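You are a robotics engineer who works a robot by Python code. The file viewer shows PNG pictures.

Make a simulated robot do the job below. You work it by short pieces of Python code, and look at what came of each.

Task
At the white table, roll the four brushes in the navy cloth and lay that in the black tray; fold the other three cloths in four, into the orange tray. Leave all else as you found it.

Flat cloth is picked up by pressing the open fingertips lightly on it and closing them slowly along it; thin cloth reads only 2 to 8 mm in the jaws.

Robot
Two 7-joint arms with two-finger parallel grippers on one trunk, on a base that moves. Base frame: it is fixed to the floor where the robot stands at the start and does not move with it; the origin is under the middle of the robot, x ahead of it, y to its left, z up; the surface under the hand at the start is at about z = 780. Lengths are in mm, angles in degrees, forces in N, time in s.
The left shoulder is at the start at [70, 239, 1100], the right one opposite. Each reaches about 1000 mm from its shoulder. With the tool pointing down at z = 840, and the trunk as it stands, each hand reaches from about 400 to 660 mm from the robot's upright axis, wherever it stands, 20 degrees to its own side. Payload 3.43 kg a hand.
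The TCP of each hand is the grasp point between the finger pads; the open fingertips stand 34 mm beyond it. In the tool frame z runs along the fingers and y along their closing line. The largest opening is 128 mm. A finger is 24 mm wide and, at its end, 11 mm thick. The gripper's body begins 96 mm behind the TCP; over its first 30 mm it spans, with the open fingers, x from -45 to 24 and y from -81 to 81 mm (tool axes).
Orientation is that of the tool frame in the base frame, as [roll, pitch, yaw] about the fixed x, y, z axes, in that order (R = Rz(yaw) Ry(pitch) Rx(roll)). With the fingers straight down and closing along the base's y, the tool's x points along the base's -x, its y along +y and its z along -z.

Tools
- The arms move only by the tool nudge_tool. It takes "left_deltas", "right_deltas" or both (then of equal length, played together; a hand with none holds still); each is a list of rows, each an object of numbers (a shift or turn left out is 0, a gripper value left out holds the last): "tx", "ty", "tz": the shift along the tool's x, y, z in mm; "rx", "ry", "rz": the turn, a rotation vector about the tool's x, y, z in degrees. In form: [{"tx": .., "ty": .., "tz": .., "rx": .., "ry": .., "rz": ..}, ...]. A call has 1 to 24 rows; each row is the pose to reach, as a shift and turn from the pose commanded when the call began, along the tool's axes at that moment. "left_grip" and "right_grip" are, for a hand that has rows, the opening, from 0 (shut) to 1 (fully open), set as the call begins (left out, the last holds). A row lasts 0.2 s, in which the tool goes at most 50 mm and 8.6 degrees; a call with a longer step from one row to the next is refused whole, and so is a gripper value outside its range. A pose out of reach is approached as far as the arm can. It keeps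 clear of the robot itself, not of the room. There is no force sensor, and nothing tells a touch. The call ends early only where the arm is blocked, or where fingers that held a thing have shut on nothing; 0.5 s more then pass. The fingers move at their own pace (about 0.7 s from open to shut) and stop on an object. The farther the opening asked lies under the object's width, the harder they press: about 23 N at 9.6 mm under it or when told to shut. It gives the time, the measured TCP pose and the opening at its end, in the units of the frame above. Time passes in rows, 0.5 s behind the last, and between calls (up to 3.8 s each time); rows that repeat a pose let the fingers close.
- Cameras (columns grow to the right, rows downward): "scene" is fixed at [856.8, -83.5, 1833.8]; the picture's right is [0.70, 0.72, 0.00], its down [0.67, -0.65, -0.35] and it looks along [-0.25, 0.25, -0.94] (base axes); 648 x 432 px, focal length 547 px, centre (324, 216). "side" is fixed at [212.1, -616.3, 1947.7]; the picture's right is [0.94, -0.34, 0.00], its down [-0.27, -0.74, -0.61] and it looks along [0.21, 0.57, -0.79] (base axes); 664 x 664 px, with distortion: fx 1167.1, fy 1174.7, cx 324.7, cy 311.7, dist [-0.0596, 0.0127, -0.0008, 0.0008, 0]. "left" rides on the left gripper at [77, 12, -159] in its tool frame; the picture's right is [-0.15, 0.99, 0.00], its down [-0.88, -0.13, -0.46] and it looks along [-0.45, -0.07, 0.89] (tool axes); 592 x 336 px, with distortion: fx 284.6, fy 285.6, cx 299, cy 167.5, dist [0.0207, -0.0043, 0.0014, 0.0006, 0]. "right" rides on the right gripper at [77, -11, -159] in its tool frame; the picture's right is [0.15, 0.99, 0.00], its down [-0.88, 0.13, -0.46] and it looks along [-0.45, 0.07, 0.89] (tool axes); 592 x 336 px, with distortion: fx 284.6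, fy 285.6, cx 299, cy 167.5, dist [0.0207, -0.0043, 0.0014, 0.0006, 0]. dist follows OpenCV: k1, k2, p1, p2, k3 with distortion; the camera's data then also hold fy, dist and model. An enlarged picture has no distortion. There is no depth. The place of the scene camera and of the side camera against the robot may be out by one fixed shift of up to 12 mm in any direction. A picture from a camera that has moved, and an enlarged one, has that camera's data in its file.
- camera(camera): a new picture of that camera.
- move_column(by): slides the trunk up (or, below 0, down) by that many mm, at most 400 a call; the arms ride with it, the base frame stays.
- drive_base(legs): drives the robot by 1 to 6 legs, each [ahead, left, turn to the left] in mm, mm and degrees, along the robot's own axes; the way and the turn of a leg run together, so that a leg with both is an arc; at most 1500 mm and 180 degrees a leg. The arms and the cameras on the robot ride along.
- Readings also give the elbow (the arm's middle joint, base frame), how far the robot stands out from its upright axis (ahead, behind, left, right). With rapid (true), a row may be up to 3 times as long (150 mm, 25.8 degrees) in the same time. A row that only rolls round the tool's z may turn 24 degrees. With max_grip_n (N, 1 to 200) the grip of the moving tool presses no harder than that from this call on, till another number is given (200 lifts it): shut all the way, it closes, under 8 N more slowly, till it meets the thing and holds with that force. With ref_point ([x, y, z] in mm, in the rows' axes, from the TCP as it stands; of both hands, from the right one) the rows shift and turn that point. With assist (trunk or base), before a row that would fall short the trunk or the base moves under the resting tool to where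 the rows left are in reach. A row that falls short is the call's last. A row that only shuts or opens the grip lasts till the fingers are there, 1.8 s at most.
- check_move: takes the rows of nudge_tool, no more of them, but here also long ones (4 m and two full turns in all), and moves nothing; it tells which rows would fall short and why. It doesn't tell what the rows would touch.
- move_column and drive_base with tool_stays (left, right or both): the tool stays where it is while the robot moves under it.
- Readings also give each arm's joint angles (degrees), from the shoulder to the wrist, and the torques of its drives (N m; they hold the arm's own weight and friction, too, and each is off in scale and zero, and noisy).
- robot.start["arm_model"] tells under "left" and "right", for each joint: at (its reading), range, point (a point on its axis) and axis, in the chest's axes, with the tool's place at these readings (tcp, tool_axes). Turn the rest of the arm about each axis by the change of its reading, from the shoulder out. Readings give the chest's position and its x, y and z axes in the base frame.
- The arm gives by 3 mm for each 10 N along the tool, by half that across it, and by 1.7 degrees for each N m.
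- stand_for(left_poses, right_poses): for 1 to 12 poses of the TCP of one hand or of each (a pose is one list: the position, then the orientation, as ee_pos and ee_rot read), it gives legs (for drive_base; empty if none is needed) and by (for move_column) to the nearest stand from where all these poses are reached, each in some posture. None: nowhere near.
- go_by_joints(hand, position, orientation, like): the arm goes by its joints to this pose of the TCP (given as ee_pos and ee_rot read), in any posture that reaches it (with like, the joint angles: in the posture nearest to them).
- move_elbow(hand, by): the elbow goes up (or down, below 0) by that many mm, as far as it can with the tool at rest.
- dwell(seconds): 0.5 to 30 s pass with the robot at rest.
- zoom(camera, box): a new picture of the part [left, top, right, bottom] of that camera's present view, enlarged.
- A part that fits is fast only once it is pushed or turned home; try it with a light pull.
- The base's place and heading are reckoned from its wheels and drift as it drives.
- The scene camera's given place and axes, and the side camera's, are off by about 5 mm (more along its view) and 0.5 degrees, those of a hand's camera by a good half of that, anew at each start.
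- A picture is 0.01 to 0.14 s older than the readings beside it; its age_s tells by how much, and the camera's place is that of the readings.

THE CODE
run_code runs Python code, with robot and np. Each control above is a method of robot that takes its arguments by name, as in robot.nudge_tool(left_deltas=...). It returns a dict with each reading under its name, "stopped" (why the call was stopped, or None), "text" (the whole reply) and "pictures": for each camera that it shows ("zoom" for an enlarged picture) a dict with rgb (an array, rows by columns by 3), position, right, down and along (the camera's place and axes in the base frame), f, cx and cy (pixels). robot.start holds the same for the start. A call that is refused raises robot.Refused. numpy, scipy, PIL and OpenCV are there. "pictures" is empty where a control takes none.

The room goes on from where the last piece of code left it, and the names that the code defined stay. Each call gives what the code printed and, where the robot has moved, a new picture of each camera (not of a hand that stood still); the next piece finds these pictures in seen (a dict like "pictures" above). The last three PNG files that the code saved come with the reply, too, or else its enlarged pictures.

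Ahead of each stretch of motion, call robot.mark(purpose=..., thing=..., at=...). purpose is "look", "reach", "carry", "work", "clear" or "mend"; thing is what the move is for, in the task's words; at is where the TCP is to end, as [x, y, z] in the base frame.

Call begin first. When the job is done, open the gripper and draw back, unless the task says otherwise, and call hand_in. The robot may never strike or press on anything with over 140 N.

Request:
begin()

```text
The code runs in /workdir/runs/start0.
time_s: 0.0
left_ee_pos: [653.3, 309.7, 1036.7]
left_ee_rot: [-180.0, -0.1, -179.9]
left_grip_width: 128.0
left_joint angles: [113.3, 43.2, -100.5, 85.8, 106.3, -96.7, 42.1]
left_joint torques: [23.92, -3.85, 10.66, -2.9, -0.42, -0.09, -0.14]
left_elbow: [379.0, 509.0, 1227.0]
right_ee_pos: [641.7, -243.1, 1001.5]
right_ee_rot: [180.0, 0.0, 180.0]
right_grip_width: 128.0
right_joint angles: [106.1, 39.7, -93.4, 91.7, -77.6, 96.4, -127.6]
right_joint torques: [26.8, -2.54, 12.83, -1.56, 0.28, -0.38, 0.66]
right_elbow: [407.0, -488.0, 1195.0]
trunk travel left (down, up): [-581.0, 359.0]
robot x, y, heading: [-0.8, 1.4, 0.2]
stands out: [710.0, 300.0, 590.0, 560.0]
chest position: [5.1, 0.2, 1100.0]
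chest axes: [[1.0, 0.0, -0.0045], [0.0, 1.0, -0.0002], [0.0045, 0.0002, 1.0]]
at 0 s; pictures: scene, right, left, side
```

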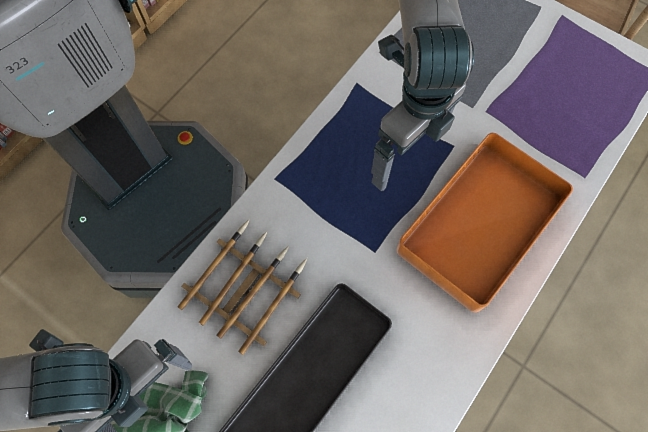

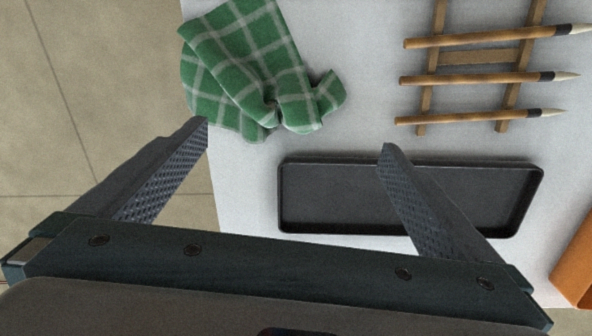

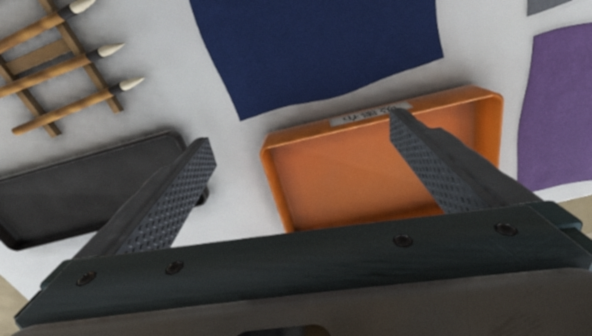

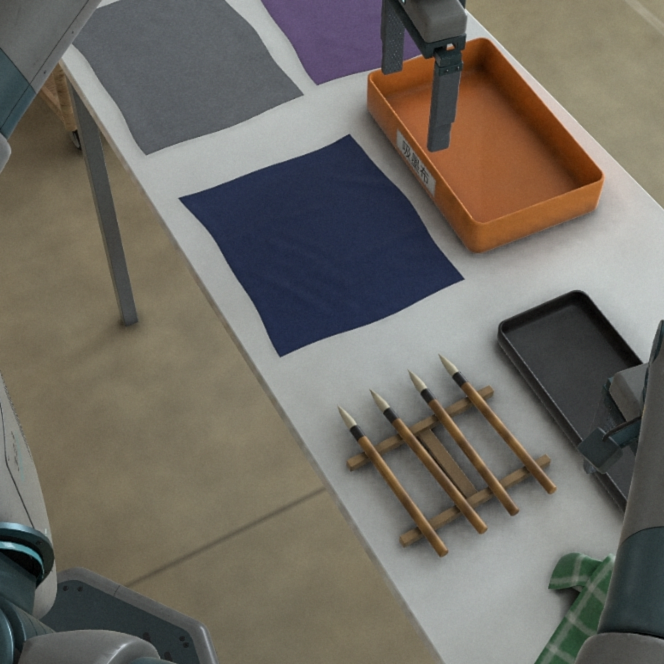

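```python
import numpy as np, cv2, json
from PIL import Image
S=robot.start
print(S.keys())
for k,v in S.items():
    if k not in('pictures','text'): print(k,v)
for c,p in S['pictures'].items():
    print(c,{k:(v if k!='rgb' else v.shape) for k,v in p.items()})
z=robot.zoom(camera='scene',box=[150,190,340,380])
print(z['text'])
print({k:(v if k!='rgb' else v.shape) for k,v in z['pictures']['zoom'].items()})
z=robot.zoom(camera='scene',box=[260,0,648,260])
z=robot.zoom(camera='scene',box=[60,300,280,432])
```

```text
dict_keys(['stopped', 'text', 'time_s', 'left_ee_pos', 'left_ee_rot', 'left_grip_width', 'left_joint angles', 'left_joint torques', 'left_elbow', 'right_ee_pos', 'right_ee_rot', 'right_grip_width', 'right_joint angles', 'right_joint torques', 'right_elbow', 'trunk travel left (down, up)', 'robot x, y, heading', 'stands out', 'chest position', 'chest axes', 'pictures', 'arm_model'])
stopped None
time_s 0.0
left_ee_pos [653.3, 309.7, 1036.7]
left_ee_rot [-180.0, -0.1, -179.9]
left_grip_width 128.0
left_joint angles [113.3, 43.2, -100.5, 85.8, 106.3, -96.7, 42.1]
left_joint torques [23.92, -3.85, 10.66, -2.9, -0.42, -0.09, -0.14]
left_elbow [379.0, 509.0, 1227.0]
right_ee_pos [641.7, -243.1, 1001.5]
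right_ee_rot [180.0, 0.0, 180.0]
right_grip_width 128.0
right_joint angles [106.1, 39.7, -93.4, 91.7, -77.6, 96.4, -127.6]
right_joint torques [26.8, -2.54, 12.83, -1.56, 0.28, -0.38, 0.66]
right_elbow [407.0, -488.0, 1195.0]
trunk travel left (down, up) [-581.0, 359.0]
robot x, y, heading [-0.8, 1.4, 0.2]
stands out [710.0, 300.0, 590.0, 560.0]
chest position [5.1, 0.2, 1100.0]
chest axes [[1.0, 0.0, -0.0045], [0.0, 1.0, -0.0002], [0.0045, 0.0002, 1.0]]
arm_model {'left': {'at': [113.26, 43.22, -100.52, 85.83, 106.26, -96.65, 42.11], 'range': [[-66.0, 170.0], [-23.0, 147.0], [-147.0, 147.0], [2.0, 144.0], [-164.0, 164.0], [-115.0, 115.0], [-172.0, 172.0]], 'point': [[65.0, 163.1, 0.7], [65.0, 239.2, 0.7], [150.9, 327.2, 38.1], [373.8, 509.2, 128.7], [473.3, 461.6, 151.0], [642.0, 309.4, 179.0], [642.4, 309.4, 124.0]], 'axis': [[0.0, -1.0, -0.0002], [-0.3991, -0.0002, 0.9169], [-0.6682, -0.6847, -0.291], [0.2778, 0.1332, -0.9514], [-0.737, 0.6648, -0.1221], [-0.6693, -0.743, -0.0052], [-0.0081, 0.0004, 1.0]], 'slides': [False, False, False, False, False, False, False], 'tcp': [643.9, 309.3, -57.0], 'tool_axes': [[-1.0, -0.0016, -0.0081], [-0.0016, 1.0, -0.0004], [0.0081, -0.0004, -1.0]]}, 'right': {'at': [106.05, 39.71, -93.36, 91.74, -77.64, 96.37, -127.6], 'range': [[-66.0, 170.0], [-23.0, 147.0], [-147.0, 147.0], [2.0, 144.0], [-164.0, 164.0], [-115.0, 115.0], [-172.0, 172.0]], 'point': [[65.0, -163.5, 0.6], [65.0, -239.6, 0.6], [159.9, -321.8, 28.4], [401.8, -488.3, 97.1], [491.8, -423.7, 116.8], [630.5, -243.5, 143.5], [631.0, -243.5, 88.5]], 'axis': [[0.0, -1.0, -0.0002], [0.2808, 0.0002, -0.9598], [0.7383, -0.639, 0.2159], [-0.2444, 0.0449, 0.9686], [0.6059, 0.787, 0.1164], [-0.7918, 0.6107, -0.007], [0.0089, 0.0, -1.0]], 'slides': [False, False, False, False, False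, False, False], 'tcp': [632.6, -243.5, -92.5], 'tool_axes': [[-1.0, 0.0008, -0.0089], [0.0008, 1.0, 0.0001], [0.0089, 0.0, -1.0]]}}
scene {'position': array([ 856.8,  -83.5, 1833.8]), 'right': array([0.6978, 0.7163, 0.    ]), 'down': array([ 0.6697, -0.6524, -0.3547]), 'along': array([-0.2541,  0.2475, -0.935 ]), 'f': 547.0, 'cx': 324.0, 'cy': 216.0, 'age_s': 0.038, 'rgb': (432, 648, 3)}
right {'position': array([ 564.6, -254.1, 1160.4]), 'right': array([-0.1457,  0.9893, -0.0016]), 'down': array([0.8808, 0.1304, 0.4552]), 'along': array([ 0.4505,  0.0649, -0.8904]), 'f': 284.6, 'cx': 299.0, 'cy': 167.5, 'fy': 285.6, 'dist': array([ 0.0207, -0.0043,  0.0014,  0.0006,  0.    ]), 'model': 'radial', 'age_s': 0.052, 'rgb': (336, 592, 3)}
left {'position': array([ 576.6,  320.8, 1196.1]), 'right': array([ 0.1449,  0.9895, -0.0021]), 'down': array([ 0.8813, -0.1282,  0.4549]), 'along': array([ 0.4499, -0.0678, -0.8905]), 'f': 284.6, 'cx': 299.0, 'cy': 167.5, 'fy': 285.6, 'dist': array([ 0.0207, -0.0043,  0.0014,  0.0006,  0.    ]), 'model': 'radial', 'age_s': 0.03, 'rgb': (336, 592, 3)}
side {'position': array([ 212.1, -616.3, 1947.7]), 'right': array([ 0.9387, -0.3447,  0.    ]), 'down': array([-0.2732, -0.744 , -0.6098]), 'along': array([ 0.2102,  0.5724, -0.7926]), 'f': 1167.1, 'cx': 324.7, 'cy': 311.7, 'fy': 1174.7, 'dist': array([-0.0596,  0.0127, -0.0008,  0.0008,  0.    ]), 'model': 'radial', 'age_s': 0.038, 'rgb': (664, 664, 3)}
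2.27 times; it has an f, cx and cy of its own
{'position': array([ 856.8,  -83.5, 1833.8]), 'right': array([0.6978, 0.7163, 0.    ]), 'down': array([ 0.6697, -0.6524, -0.3547]), 'along': array([-0.2541,  0.2475, -0.935 ]), 'f': 1243.7, 'cx': 503.6, 'cy': 59.1, 'age_s': 0.038, 'rgb': (432, 648, 3)}
at 0 s; pictures: 002_zoom.png, 003_zoom.png, 004_zoom.png
```

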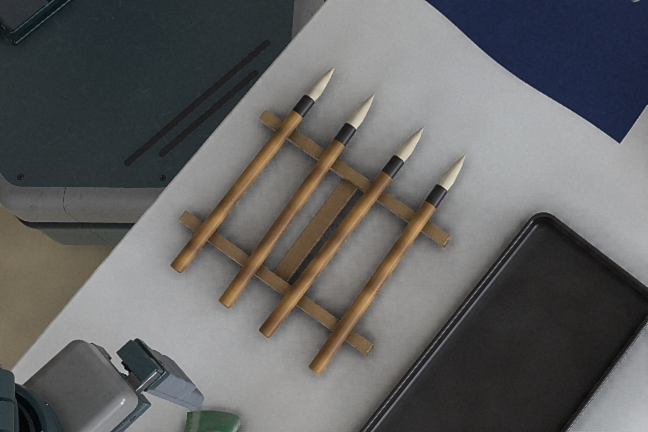

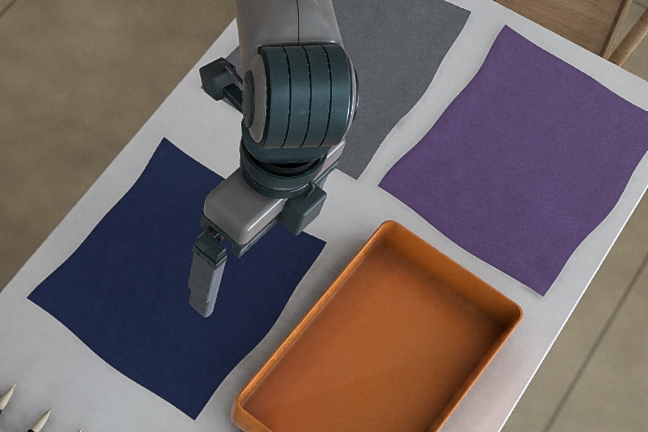

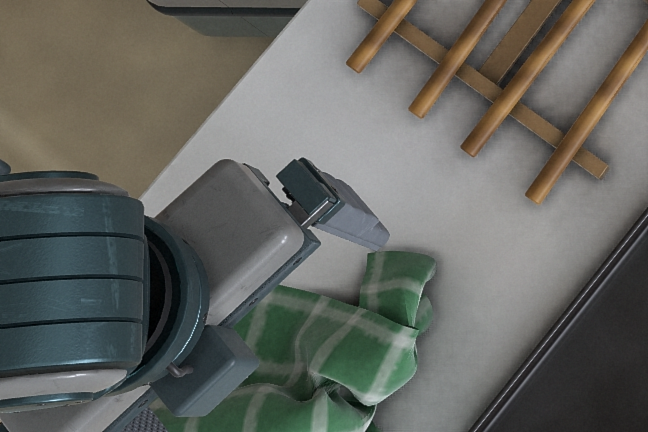

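```python
from scipy.spatial.transform import Rotation as Rot
def Kmat(p):
    return np.array([[p['f'],0,p['cx']],[0,p.get('fy',p['f']),p['cy']],[0,0,1.]])
def Rc(p): return np.array([p['right'],p['down'],p['along']],float)
def dist(p):
    d=p.get('dist',None)
    return np.zeros(5) if d is None else np.array(d,float)
def proj(p,P):
    P=np.asarray(P,float).reshape(-1,3)
    Q=(P-p['position'])@Rc(p).T
    x=Q[:,0]/Q[:,2]; y=Q[:,1]/Q[:,2]
    k1,k2,p1,p2,k3=dist(p)
    r2=x*x+y*y; f=1+k1*r2+k2*r2*r2+k3*r2**3
    xd=x*f+2*p1*x*y+p2*(r2+2*x*x); yd=y*f+p1*(r2+2*y*y)+2*p2*x*y
    K=Kmat(p)
    uv=np.stack([K[0,0]*xd+K[0,2],K[1,1]*yd+K[1,2]],1)
    uv[(Q[:,2]<=0)|(r2>3)]=-1e4
    return uv
def ray(p,uv):
    uv=np.asarray(uv,float).reshape(-1,1,2)
    n=cv2.undistortPoints(uv,Kmat(p),dist(p)).reshape(-1,2)
    d=np.c_[n,np.ones(len(n))]@Rc(p)
    return d/np.linalg.norm(d,axis=1,keepdims=True)
def bp(p,uv,z=780):
    d=ray(p,uv); t=(z-p['position'][2])/d[:,2]
    return np.array(p['position'])+d*t[:,None]
def tri(obs):
    A=np.zeros((3,3));b=np.zeros(3)
    for p,uv in obs:
        d=ray(p,uv)[0];M=np.eye(3)-np.outer(d,d);A+=M;b+=M@p['position']
    X=np.linalg.solve(A,b)
    return X,[float(np.linalg.norm((np.eye(3)-np.outer(ray(p,uv)[0],ray(p,uv)[0]))@(X-p['position']))) for p,uv in obs]
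def ortho(p,xr,yr,z=780,s=1.0,grid=50):
    # picture: up = +x, right = -y
    xs=np.arange(xr[1],xr[0],-1/s); ys=np.arange(yr[1],yr[0],-1/s)
    X,Y=np.meshgrid(xs,ys,indexing='ij')
    uv=proj(p,np.stack([X,Y,np.full_like(X,z)],-1).reshape(-1,3)).reshape(X.shape+(2,)).astype(np.float32)
    im=cv2.remap(np.ascontiguousarray(p['rgb']),uv[...,0],uv[...,1],cv2.INTER_CUBIC)
    if grid:
        ov=im.copy()
        for x in range(int(np.ceil(xr[0]/grid))*grid,int(xr[1])+1,grid):
            r=int(round((xr[1]-x)*s)); cv2.line(ov,(0,r),(im.shape[1],r),(255,255,0),1)
        for y in range(int(np.ceil(yr[0]/grid))*grid,int(yr[1])+1,grid):
            c=int(round((yr[1]-y)*s)); cv2.line(ov,(c,0),(c,im.shape[0]),(255,255,0),1)
        im=cv2.addWeighted(ov,0.25,im,0.75,0)
        for x in range(int(np.ceil(xr[0]/grid))*grid,int(xr[1])+1,grid):
            r=int(round((xr[1]-x)*s)); cv2.putText(im,str(x),(2,r-2),0,0.35,(255,0,0),1,cv2.LINE_AA)
        for y in range(int(np.ceil(yr[0]/grid))*grid,int(yr[1])+1,grid):
            c=int(round((yr[1]-y)*s)); cv2.putText(im,str(y),(c+2,10),0,0.35,(255,0,0),1,cv2.LINE_AA)
    return im
def save(name,im): Image.fromarray(im).save(name)
P0=S['pictures']
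save('o1.png',ortho(P0['scene'],(300,1050),(-600,1100),s=0.8,grid=100))
save('o2.png',ortho(P0['side'],(300,1050),(-600,1100),s=0.8,grid=100))
a=ortho(P0['right'],(300,1050),(-600,1100),s=0.8,grid=100);b=ortho(P0['left'],(300,1050),(-600,1100),s=0.8,grid=100)
save('o3.png',np.vstack([a,b]))
```

```text
at 0 s; pictures: o1.png, o2.png, o3.png
```

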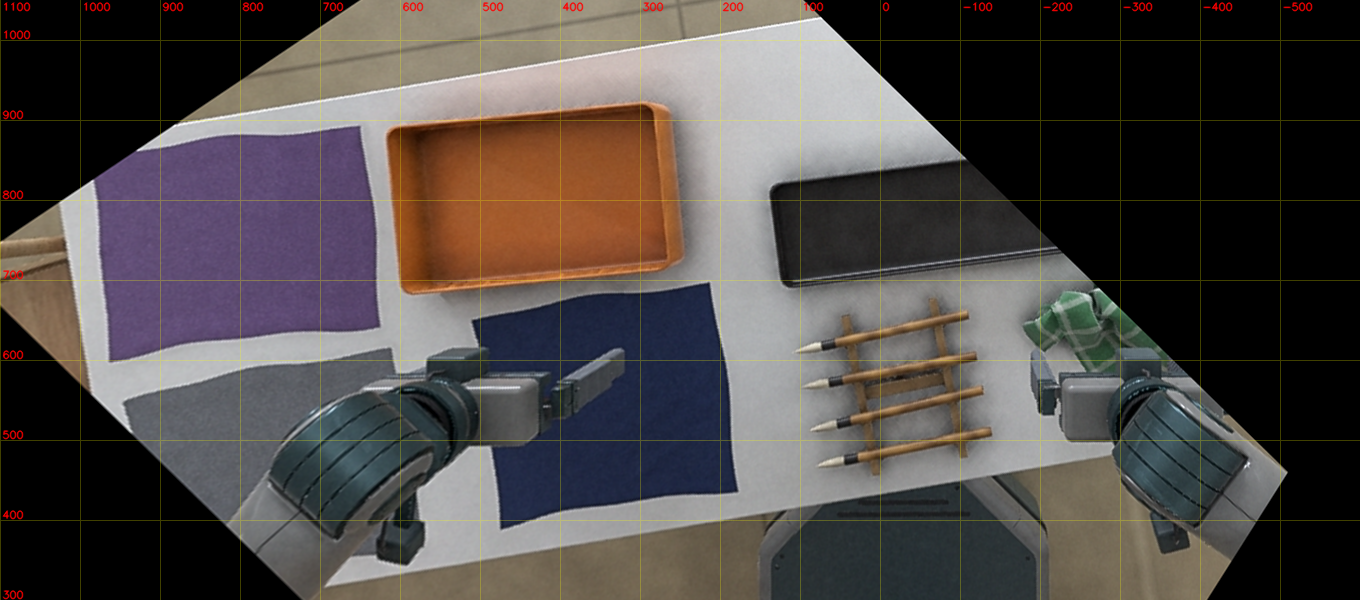

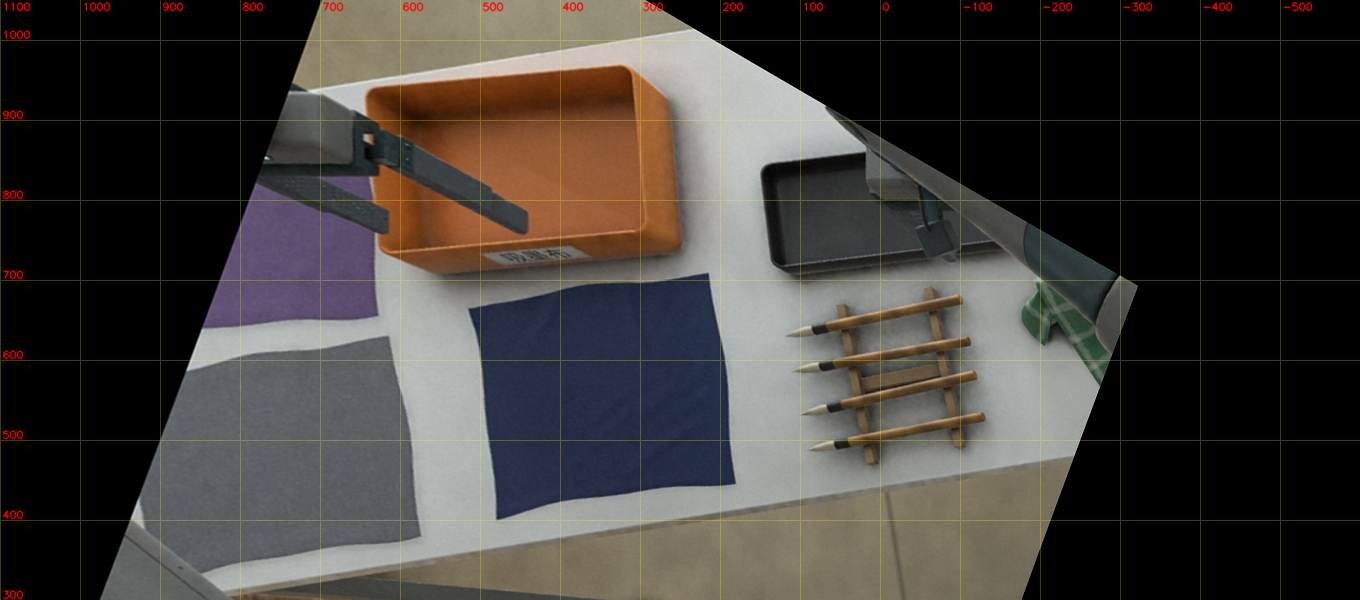

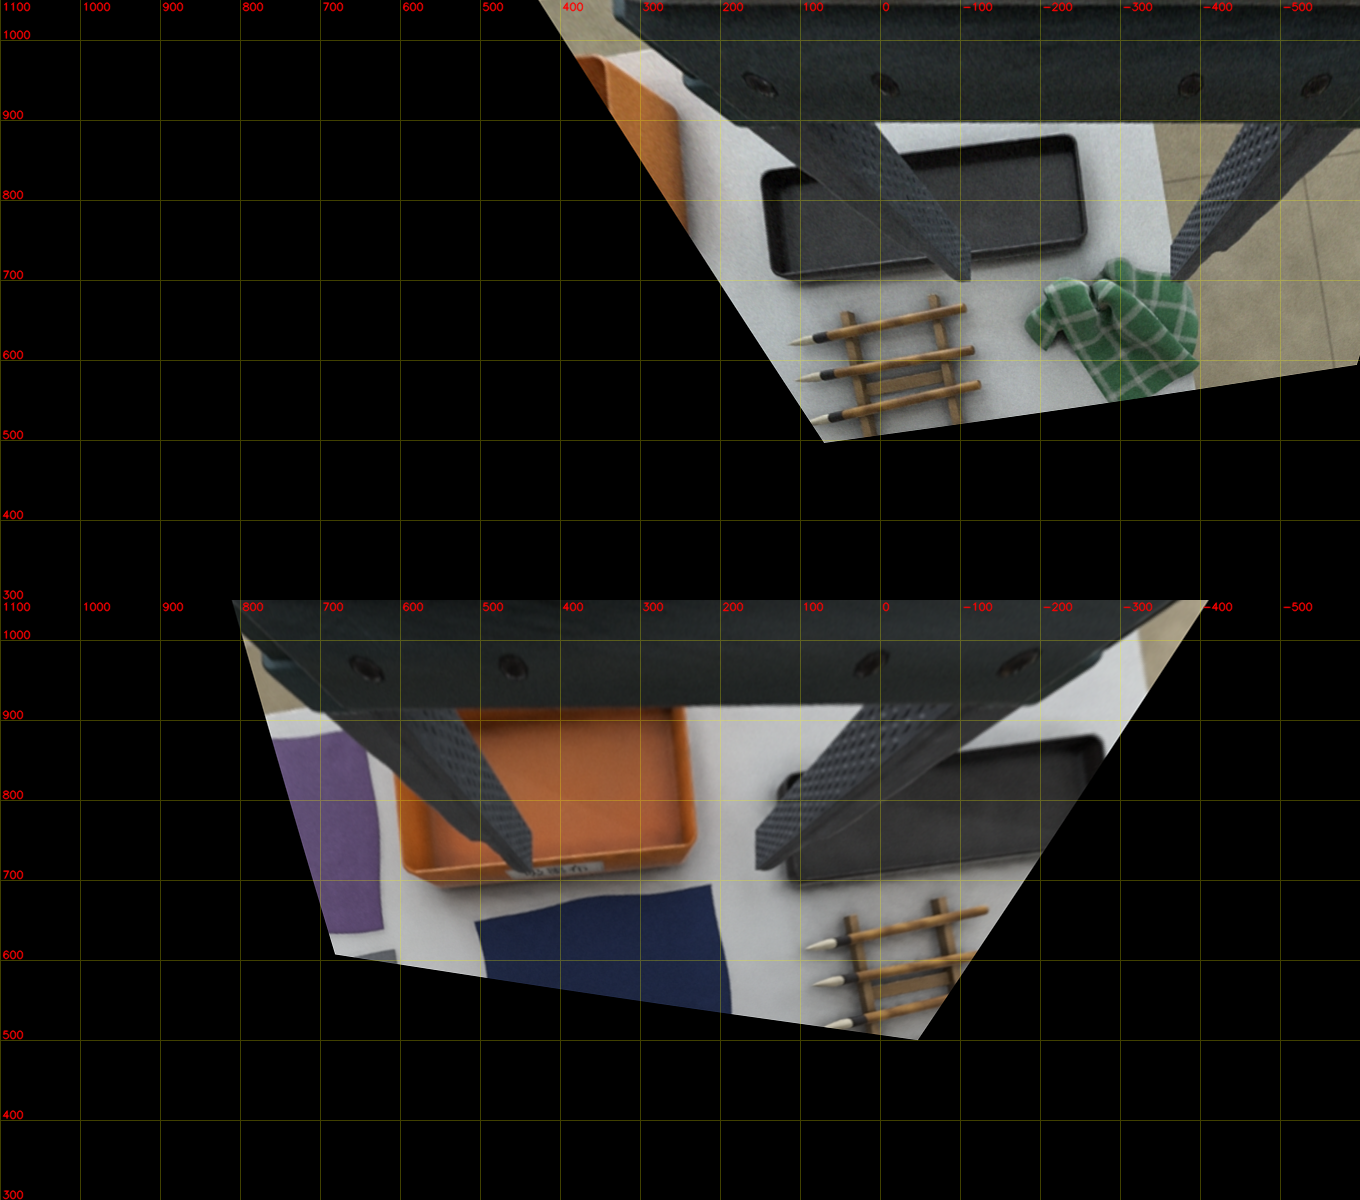

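```python
zg=robot.zoom(camera='right',box=[150,0,390,150])['pictures']['zoom']
zb=robot.zoom(camera='side',box=[320,330,580,590])['pictures']['zoom']
zn=robot.zoom(camera='side',box=[160,100,480,420])['pictures']['zoom']
```

```text
at 0 s; pictures: 005_zoom.png, 006_zoom.png, 007_zoom.png
```

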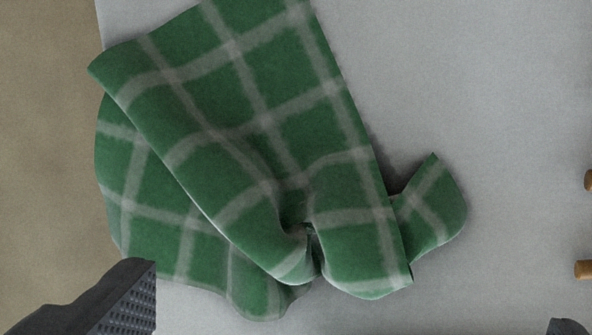

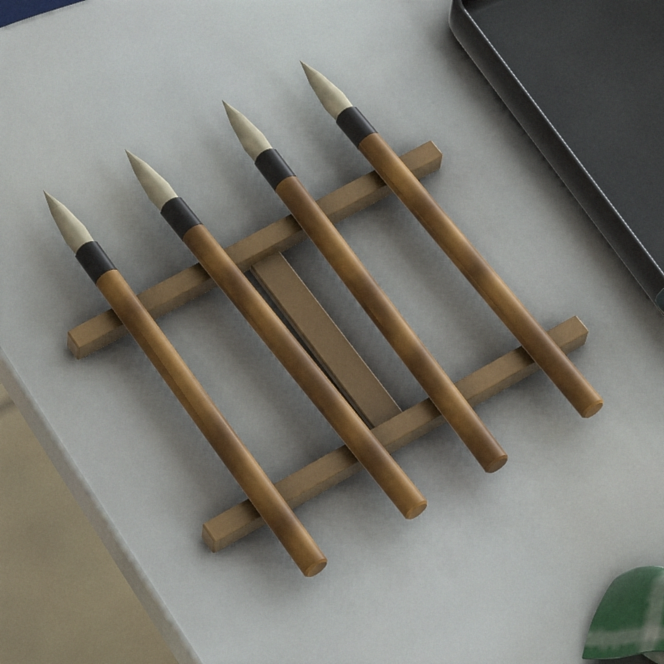

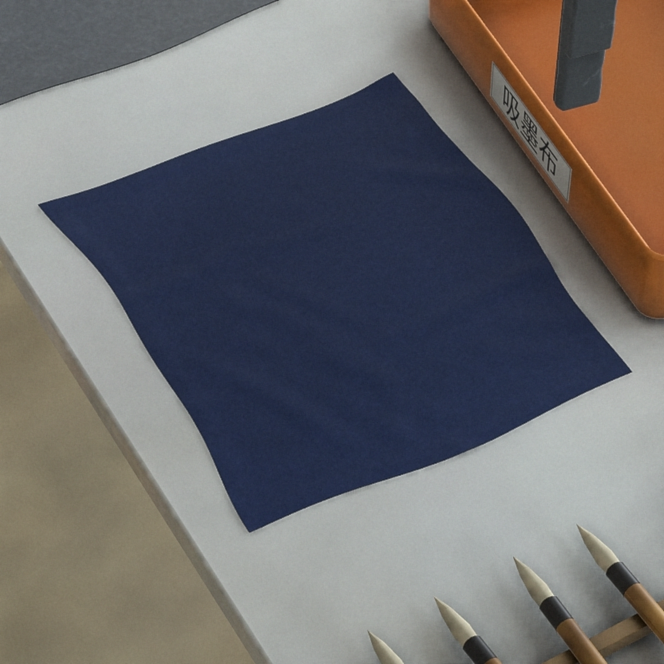

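```python
def Z(cam,box): return robot.zoom(camera=cam,box=[int(b) for b in box])['pictures']['zoom']
def show(name,p,box=None,s=2,pts=None,step=50):
    im=p['rgb'] if isinstance(p,dict) else p
    if box is None: box=[0,0,im.shape[1],im.shape[0]]
    l,t,r,b=box
    c=cv2.resize(np.ascontiguousarray(im[t:b,l:r]),None,fx=s,fy=s,interpolation=cv2.INTER_CUBIC)
    if step:
        for x in range(int(np.ceil(l/step))*step,r,step):
            X=int((x-l+.5)*s); cv2.line(c,(X,0),(X,8),(255,0,0),1); cv2.putText(c,str(x),(X+2,18),0,0.4,(255,0,0),1,cv2.LINE_AA)
        for y in range(int(np.ceil(t/step))*step,b,step):
            Y=int((y-t+.5)*s); cv2.line(c,(0,Y),(8,Y),(255,0,0),1); cv2.putText(c,str(y),(10,Y+4),0,0.4,(255,0,0),1,cv2.LINE_AA)
    if pts is not None:
        for q in pts: cv2.drawMarker(c,(int((q[0]-l+.5)*s),int((q[1]-t+.5)*s)),(255,0,255),cv2.MARKER_CROSS,9,1)
    if name: save(name,c)
    return c
zsb=Z('scene',[150,190,340,380]); zrb=Z('right',[370,0,592,150]); zlb=Z('left',[0,0,280,158])
show('a.png',zsb);show('b.png',zrb);show('c.png',zlb)
```

```text
at 0 s; pictures: a.png, b.png, c.png
```

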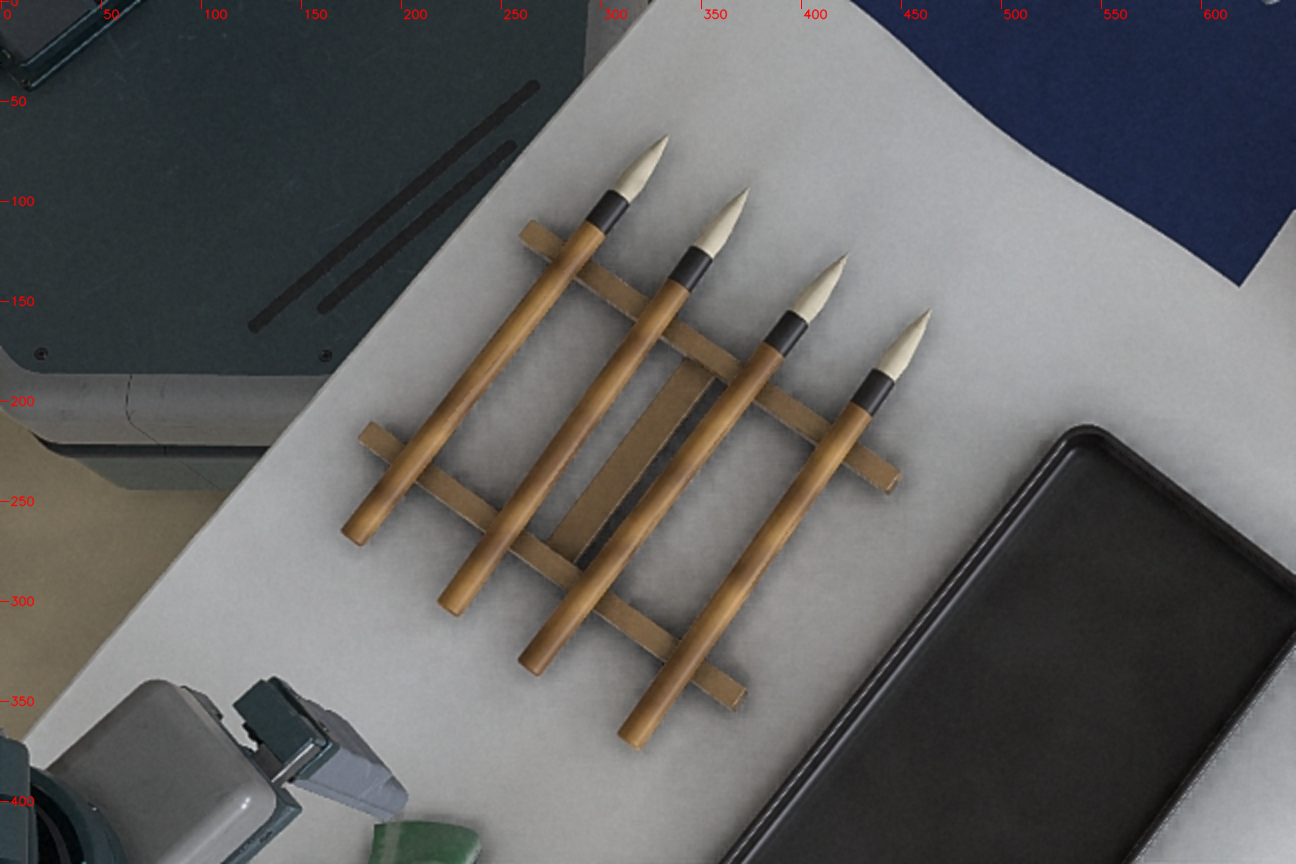

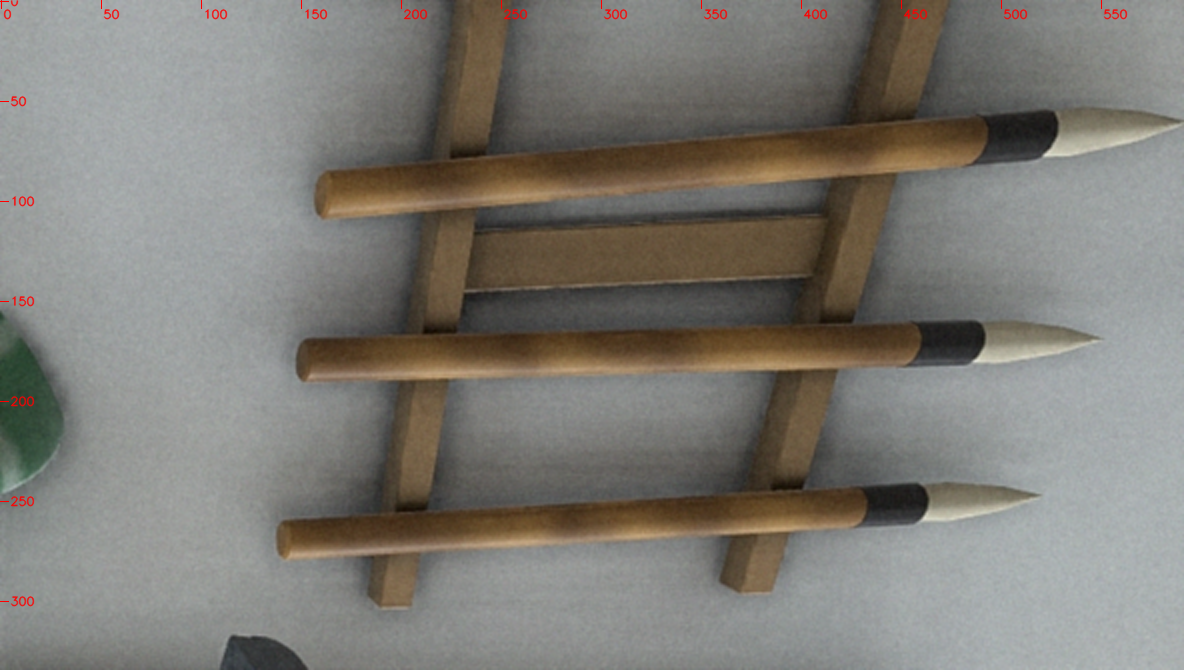

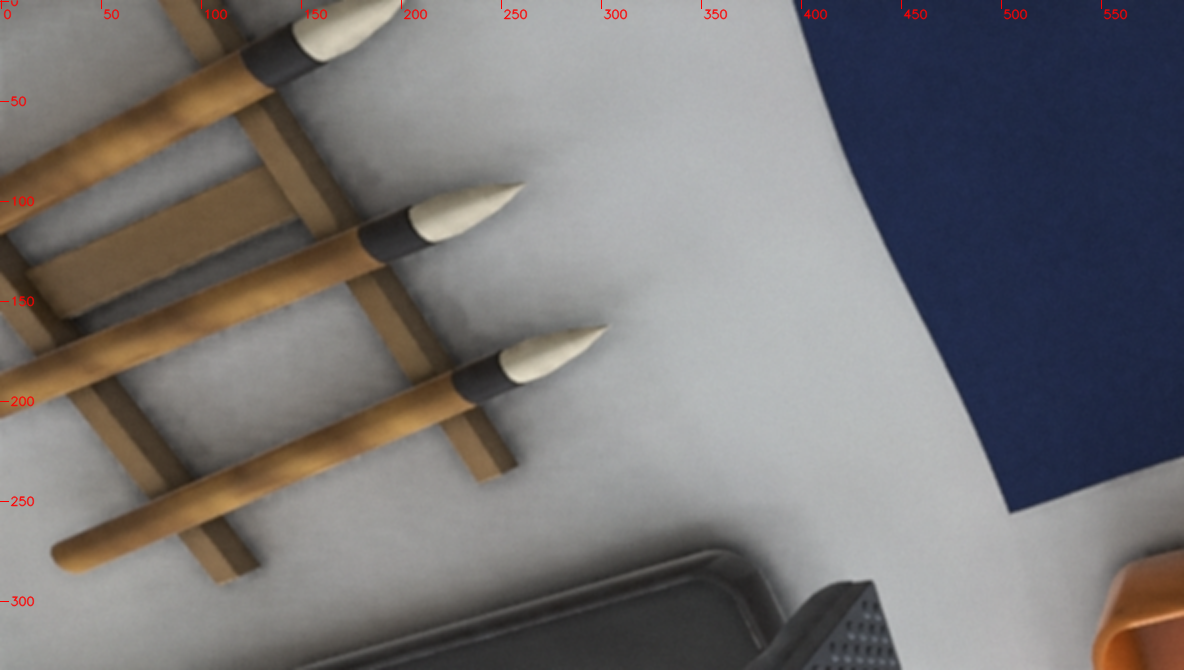

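```python
from scipy.optimize import least_squares
h=lambda x,y:(x/2-.5,y/2-.5)
OBS=[] # (cam name, picture, point name, uv)
def add(c,p,d):
    for k,uv in d.items(): OBS.append((c,p,k,np.array(uv,float)))
add('scene',zsb,dict(t1=h(668,134),t2=h(749,186),t3=h(847,253),t4=h(931,308),b1=h(352,538),b2=h(449,608),b3=h(529,667),b4=h(629,741),nNR=None or h(1240,288)))
OBS[-1]=('scene',zsb,'nFR',OBS[-1][3])
add('side',zb,dict(t1=(44,190),t2=(125,149),t3=(222,99),t4=(301,60),b1=(315.5,567),b2=(416,509),b3=(496.5,463.5),b4=(593,408)))
add('right',zrb,dict(t2=h(1186,120),t3=h(1103,338),t4=h(1042,495),b2=h(323,195),b3=h(303,360),b4=h(284,540)))
add('left',zlb,dict(t3=h(526,183),t4=h(609,326),nFR=h(1010,514)))
add('side',zn,dict(nNL=(37.5,205),nFL=(393.5,72),nFR=(632,372),nNR=(249,532)))
# cloth corners by zoom + mask
def corner(cam,P,half=14):
    uv=proj(P0[cam],P)[0]
    z=Z(cam,[uv[0]-half*1.5,uv[1]-half,uv[0]+half*1.5,uv[1]+half])
    return z
ims=[];ZC={}
for cam,k,P in [('scene','nNL',(390,474,780)),('scene','nFL',(650,510,780)),('scene','nNR',(436,179,780)),('scene','pNR',(641,626,780)),('scene','pFR',(892,650,780)),('scene','pNL',(598,964,780)),('scene','gFL',(549,944,780)),
  ('side','pNR',(655,628,780)),('side','gFR',(630,615,780)),('side','gNR',(380,575,780)),('left','nFL',(648,508,780)),('left','pNR',(639,620,780)),('left','gFR',(613,606,780))]:
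    try:
        z=corner(cam,P,half=(20 if cam!='left' else 16)); ZC[(cam,k)]=z
        H,W=z['rgb'].shape[:2]; c=z['rgb'][H//2-100:H//2+100,W//2-100:W//2+100].copy()
        cv2.putText(c,cam+k,(2,12),0,0.45,(255,0,0),1); ims.append(c)
    except Exception as e: print(cam,k,e)
while len(ims)%5: ims.append(np.zeros((200,200,3),np.uint8))
save('a.png',np.vstack([np.hstack(ims[i:i+5]) for i in range(0,len(ims),5)]))
for k in ['t3','t4','nFR','b4']:
    print(k,tri([(p,uv) for c,p,n,uv in OBS if n==k]), [ (c) for c,p,n,uv in OBS if n==k])
for k in ['t3','t4']:
    print(k,tri([(p,uv) for c,p,n,uv in OBS if n==k and c in('left','right')]))
```

```text
scene pNL -5 is not a number from 0 to 432
scene gFL -12 is not a number from 0 to 432
t3 (array([573.3886777 ,  95.99427005, 799.19205163]), [2.07349134044694, 6.605813900801937, 3.9006440697021985, 4.503696488393336]) ['scene', 'side', 'right', 'left']
t4 (array([616.89785554, 104.52343291, 798.65360963]), [2.3166288297930056, 7.092918599169542, 3.732266641592832, 4.586745353873805]) ['scene', 'side', 'right', 'left']
nFR (array([700.80622066, 211.38139305, 784.2669108 ]), [1.2661720277682027, 5.628745898711485, 6.715564455218386]) ['scene', 'left', 'side']
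b4 (array([ 663.44202425, -110.87489417,  802.50262529]), [2.6599326767667124, 4.135698289257455, 3.8307673785444663]) ['scene', 'side', 'right']
t3 (array([571.38653919,  94.94560493, 794.73930424]), [2.3752440169643023, 2.375244016964411])
t4 (array([614.93604928, 103.33783982, 794.37086474]), [2.1442937569746037, 2.144293756974381])
at 0 s; pictures: a.png
```

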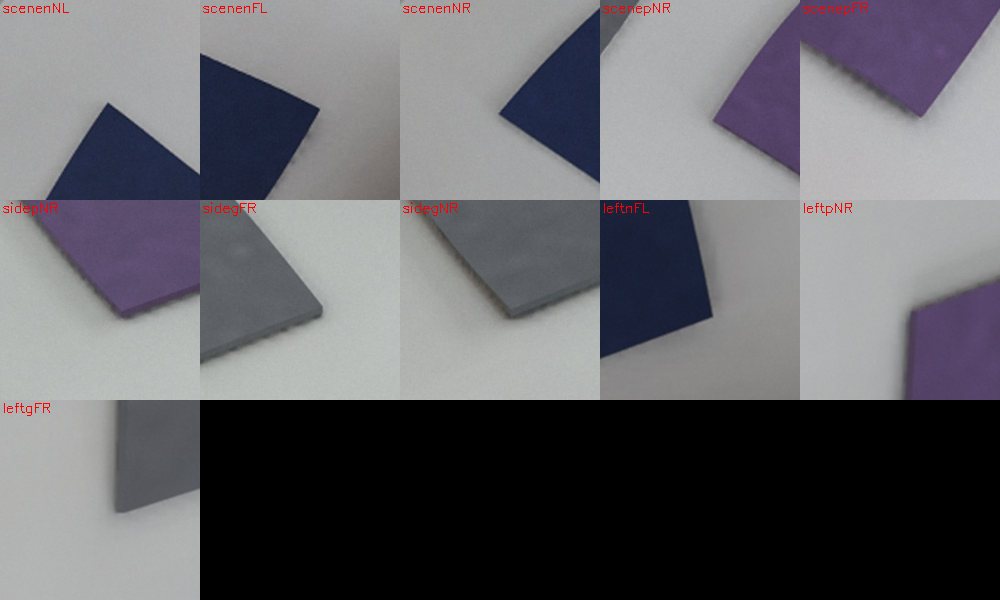

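```python
cc={('scene','nNL'):(107.5,102),('scene','nFL'):(320-200,108.5),('scene','nNR'):(498.5-400,113.5),('scene','pNR'):(713-600,121),('scene','pFR'):(921-800,117),
('side','pNR'):(124,312-200),('side','gFR'):(323-200,306-200),('side','gNR'):(510-400,311-200),('left','nFL'):(713-600,317-200),('left','pNR'):(916-800,311-200),('left','gFR'):(119,512-400)}
for (cam,k),(x,y) in cc.items():
    z=ZC[(cam,k)];H,W=z['rgb'].shape[:2]
    OBS.append((cam,z,k,np.array([x+W//2-100,y+H//2-100.])))
def Rm(rpy): return Rot.from_euler('xyz',rpy,degrees=True).as_matrix()
def fingerpts(pos,rpy,w):
    R=Rm(rpy);out=[]
    for sy in(-1,1):
        for yy in (w/2,w/2+11):
            for xx in(-12,12): out.append(np.array(pos)+R@np.array([xx,sy*yy,34]))
    return np.array(out)
fl=fingerpts(S['left_ee_pos'],S['left_ee_rot'],128); fr=fingerpts(S['right_ee_pos'],S['right_ee_rot'],128)
zf1=Z('side',[360,20,500,160]); zf2=Z('scene',[350,140,410,200]); zf3=Z('left',[150,80,450,250])
show('a.png',zf1,pts=proj(zf1,fl),s=1.5);show('b.png',zf2,pts=proj(zf2,fl),s=1.5);show('c.png',zf3,pts=proj(zf3,fl),s=2)
```

```text
at 0 s; pictures: a.png, b.png, c.png
```

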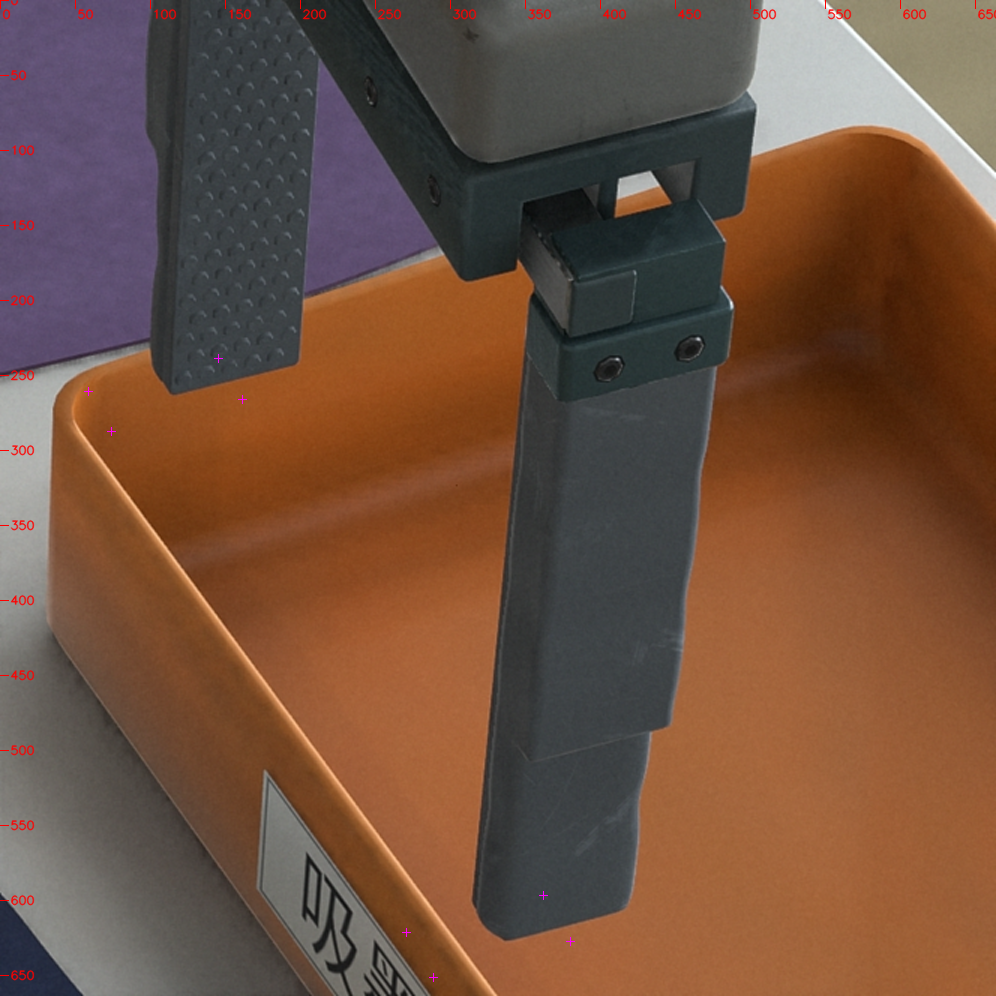

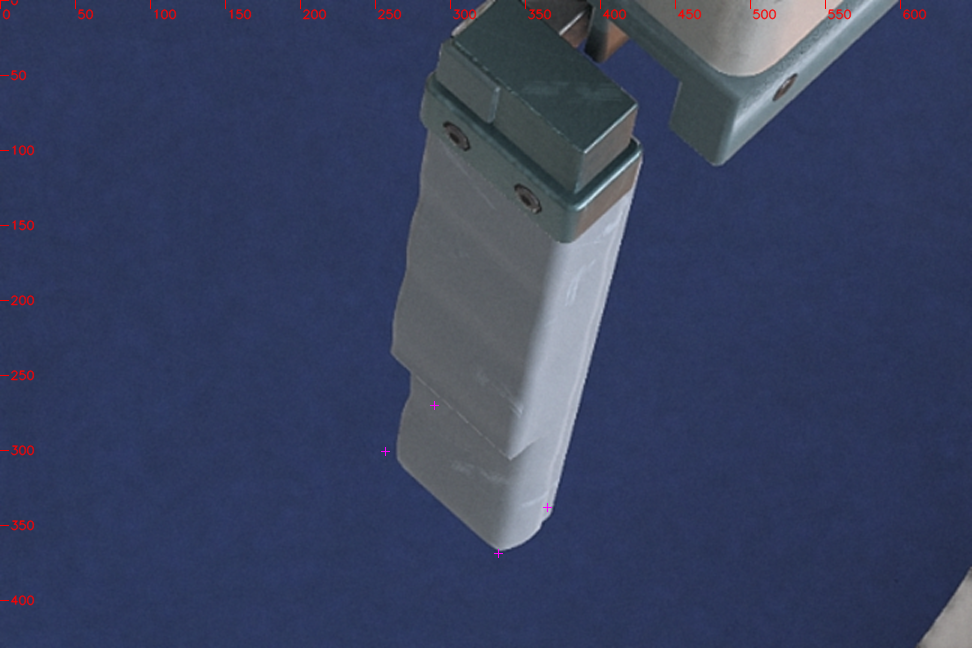

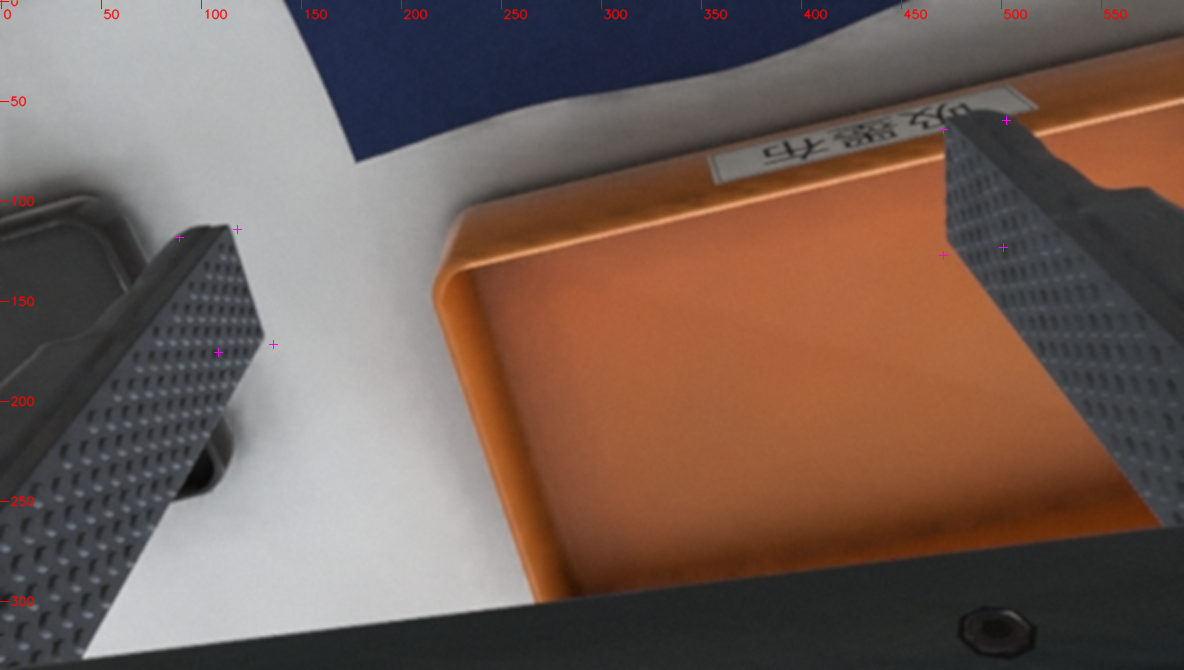

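```python
zf4=Z('right',[150,80,450,250]); zf5=Z('scene',[150,330,210,390])
show('a.png',zf4,pts=proj(zf4,fr),s=2);show('b.png',zf5,pts=proj(zf5,fr),s=1.5)
```

```text
at 0 s; pictures: a.png, b.png
```

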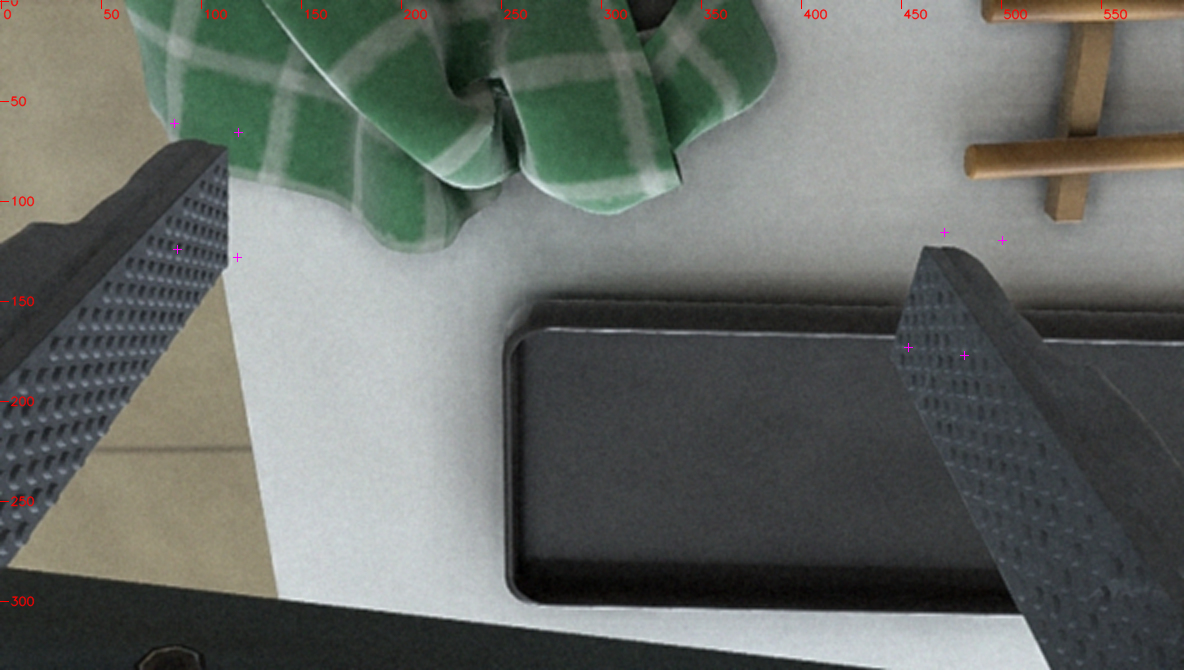

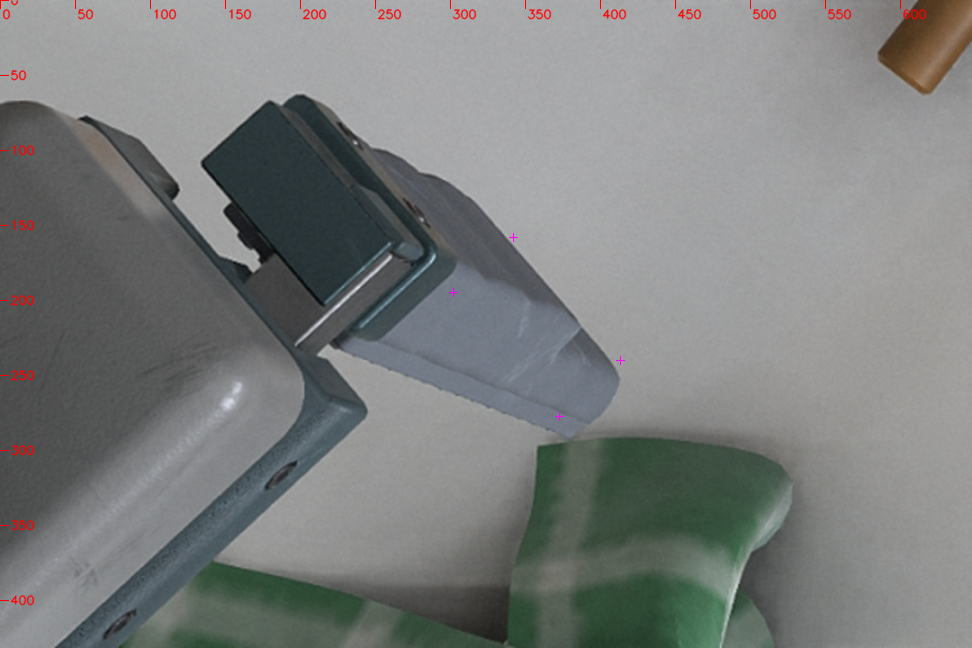

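```python
g=lambda x,y,s:(x/s-.5,y/s-.5)
def tp(hand,loc,st=S): return np.array(st[hand+'_ee_pos'])+Rm(st[hand+'_ee_rot'])@np.array(loc,float)
hw=11.3
KN=[('side',zf1,tp('left',(hw,64,34)),g(172,394,1.5)),('side',zf1,tp('left',(-hw,64,34)),g(299,362,1.5)),('side',zf1,tp('left',(hw,-64,34)),g(473,903,1.5)),
('scene',zf2,tp('left',(-hw,-64,34)),g(553,513,1.5)),('scene',zf5,tp('right',(-hw,64,34)),g(573,441,1.5)),
('left',zf3,tp('left',(hw,-64,34)),g(229,225,2)),('left',zf3,tp('left',(-hw,-64,34)),g(264,336,2)),('left',zf3,tp('left',(hw,64,34)),g(944,122,2)),('left',zf3,tp('left',(-hw,64,34)),g(947,240,2)),
('right',zf4,tp('right',(hw,-64,34)),g(227,148,2)),('right',zf4,tp('right',(-hw,-64,34)),g(227,264,2)),('right',zf4,tp('right',(hw,64,34)),g(922,247,2)),('right',zf4,tp('right',(-hw,64,34)),g(894,360,2))]
CAMS=['scene','side','left','right']
def corr(p,c6):
    # c6: shift in the camera's own axes, rotation in camera axes (deg)
    q=dict(p);R=Rc(p);q['position']=np.array(p['position'])+c6[:3]@R
    R2=Rot.from_rotvec(np.radians(c6[3:])).as_matrix()@R
    q['right'],q['down'],q['along']=R2
    return q
def BA(OBS,KN,flat={'n':1.,'p':2.,'g':2.}):
    names=sorted({o[2] for o in OBS})
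    X0=[]
    for n in names:
        ob=[(p,uv) for c,p,k,uv in OBS if k==n]
        X0.append(tri(ob)[0] if len(ob)>1 else bp(ob[0][0],ob[0][1],780)[0])
    def res(x):
        C={c:x[6*i:6*i+6] for i,c in enumerate(CAMS)};zt=x[24];X=x[25:].reshape(-1,3);r=[]
        for c,p,k,uv in OBS:
            q=corr(p,C[c]);P=X[names.index(k)];d=np.linalg.norm(P-q['position'])
            r+=list((proj(q,P)[0]-uv)*d/p['f']/(0.5 if c in('scene','side') else 0.8))
        for c,p,P,uv in KN:
            q=corr(p,C[c]);d=np.linalg.norm(P-q['position'])
            r+=list((proj(q,P)[0]-uv)*d/p['f']/(1.0 if c in('scene','side') else 0.5))
        for c in CAMS:
            r+=list(C[c][:3]/(8 if c in('scene','side') else 2.5))+list(C[c][3:]/(0.4 if c in('scene','side') else 0.3))
        for n,P in zip(names,X):
            if n[0] in flat: r.append((P[2]-zt-flat[n[0]])/0.5)
        r.append((zt-780)/8)
        return np.array(r)
    s=least_squares(res,np.r_[np.zeros(24),780,np.array(X0).ravel()])
    x=s.x
    cov=np.linalg.inv(s.jac.T@s.jac)
    print('rms',np.sqrt(np.mean(s.fun**2)),'zt',x[24],'+-',np.sqrt(cov[24,24]))
    return {c:x[6*i:6*i+6] for i,c in enumerate(CAMS)},x[24],dict(zip(names,x[25:].reshape(-1,3)))
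CAL,ZT,PT=BA(OBS,KN)
np.set_printoptions(precision=2,suppress=True,linewidth=150)
for c in CAL: print(c,CAL[c])
for k in PT: print(k,PT[k])
for i in '1234': 
    d=PT['t'+i]-PT['b'+i]; print(i,np.linalg.norm(d),np.degrees(np.arctan2(-d[0],d[1])))
```

```text
rms 0.5027643270166313 zt 777.3267012516875 +- 1.2956234493519316
scene [-0.26 -5.58  3.5   0.25  0.03 -0.25]
side [-4.81  2.56  5.85  0.11  0.2   0.03]
left [ 0.87  2.22  2.28 -0.22  0.09 -0.32]
right [ 1.88 -1.26 -2.24 -0.19 -0.23  0.02]
b1 [ 514.79 -135.97  796.59]
b2 [ 565.79 -125.85  796.48]
b3 [ 607.34 -117.99  796.31]
b4 [ 658.37 -108.19  796.66]
gFR [618.23 608.72 779.36]
gNR [369.03 569.05 779.33]
nFL [652.01 510.41 778.62]
nFR [697.35 212.63 778.28]
nNL [389.59 475.39 778.19]
nNR [435.53 178.55 778.4 ]
pFR [894.67 646.71 779.33]
pNR [643.4 622.1 779.1]
t1 [473.13  78.55 797.82]
t2 [516.29  87.64 796.67]
t3 [569.23  97.8  796.9 ]
t4 [612.77 106.27 796.7 ]
1 218.52535135240515 10.991822903635711
2 219.14891715504504 13.053644905502411
3 219.12845506856644 10.015174760048078
4 219.25168143222126 12.004100477223762
at 0 s; pictures: none, as the robot has not moved
```

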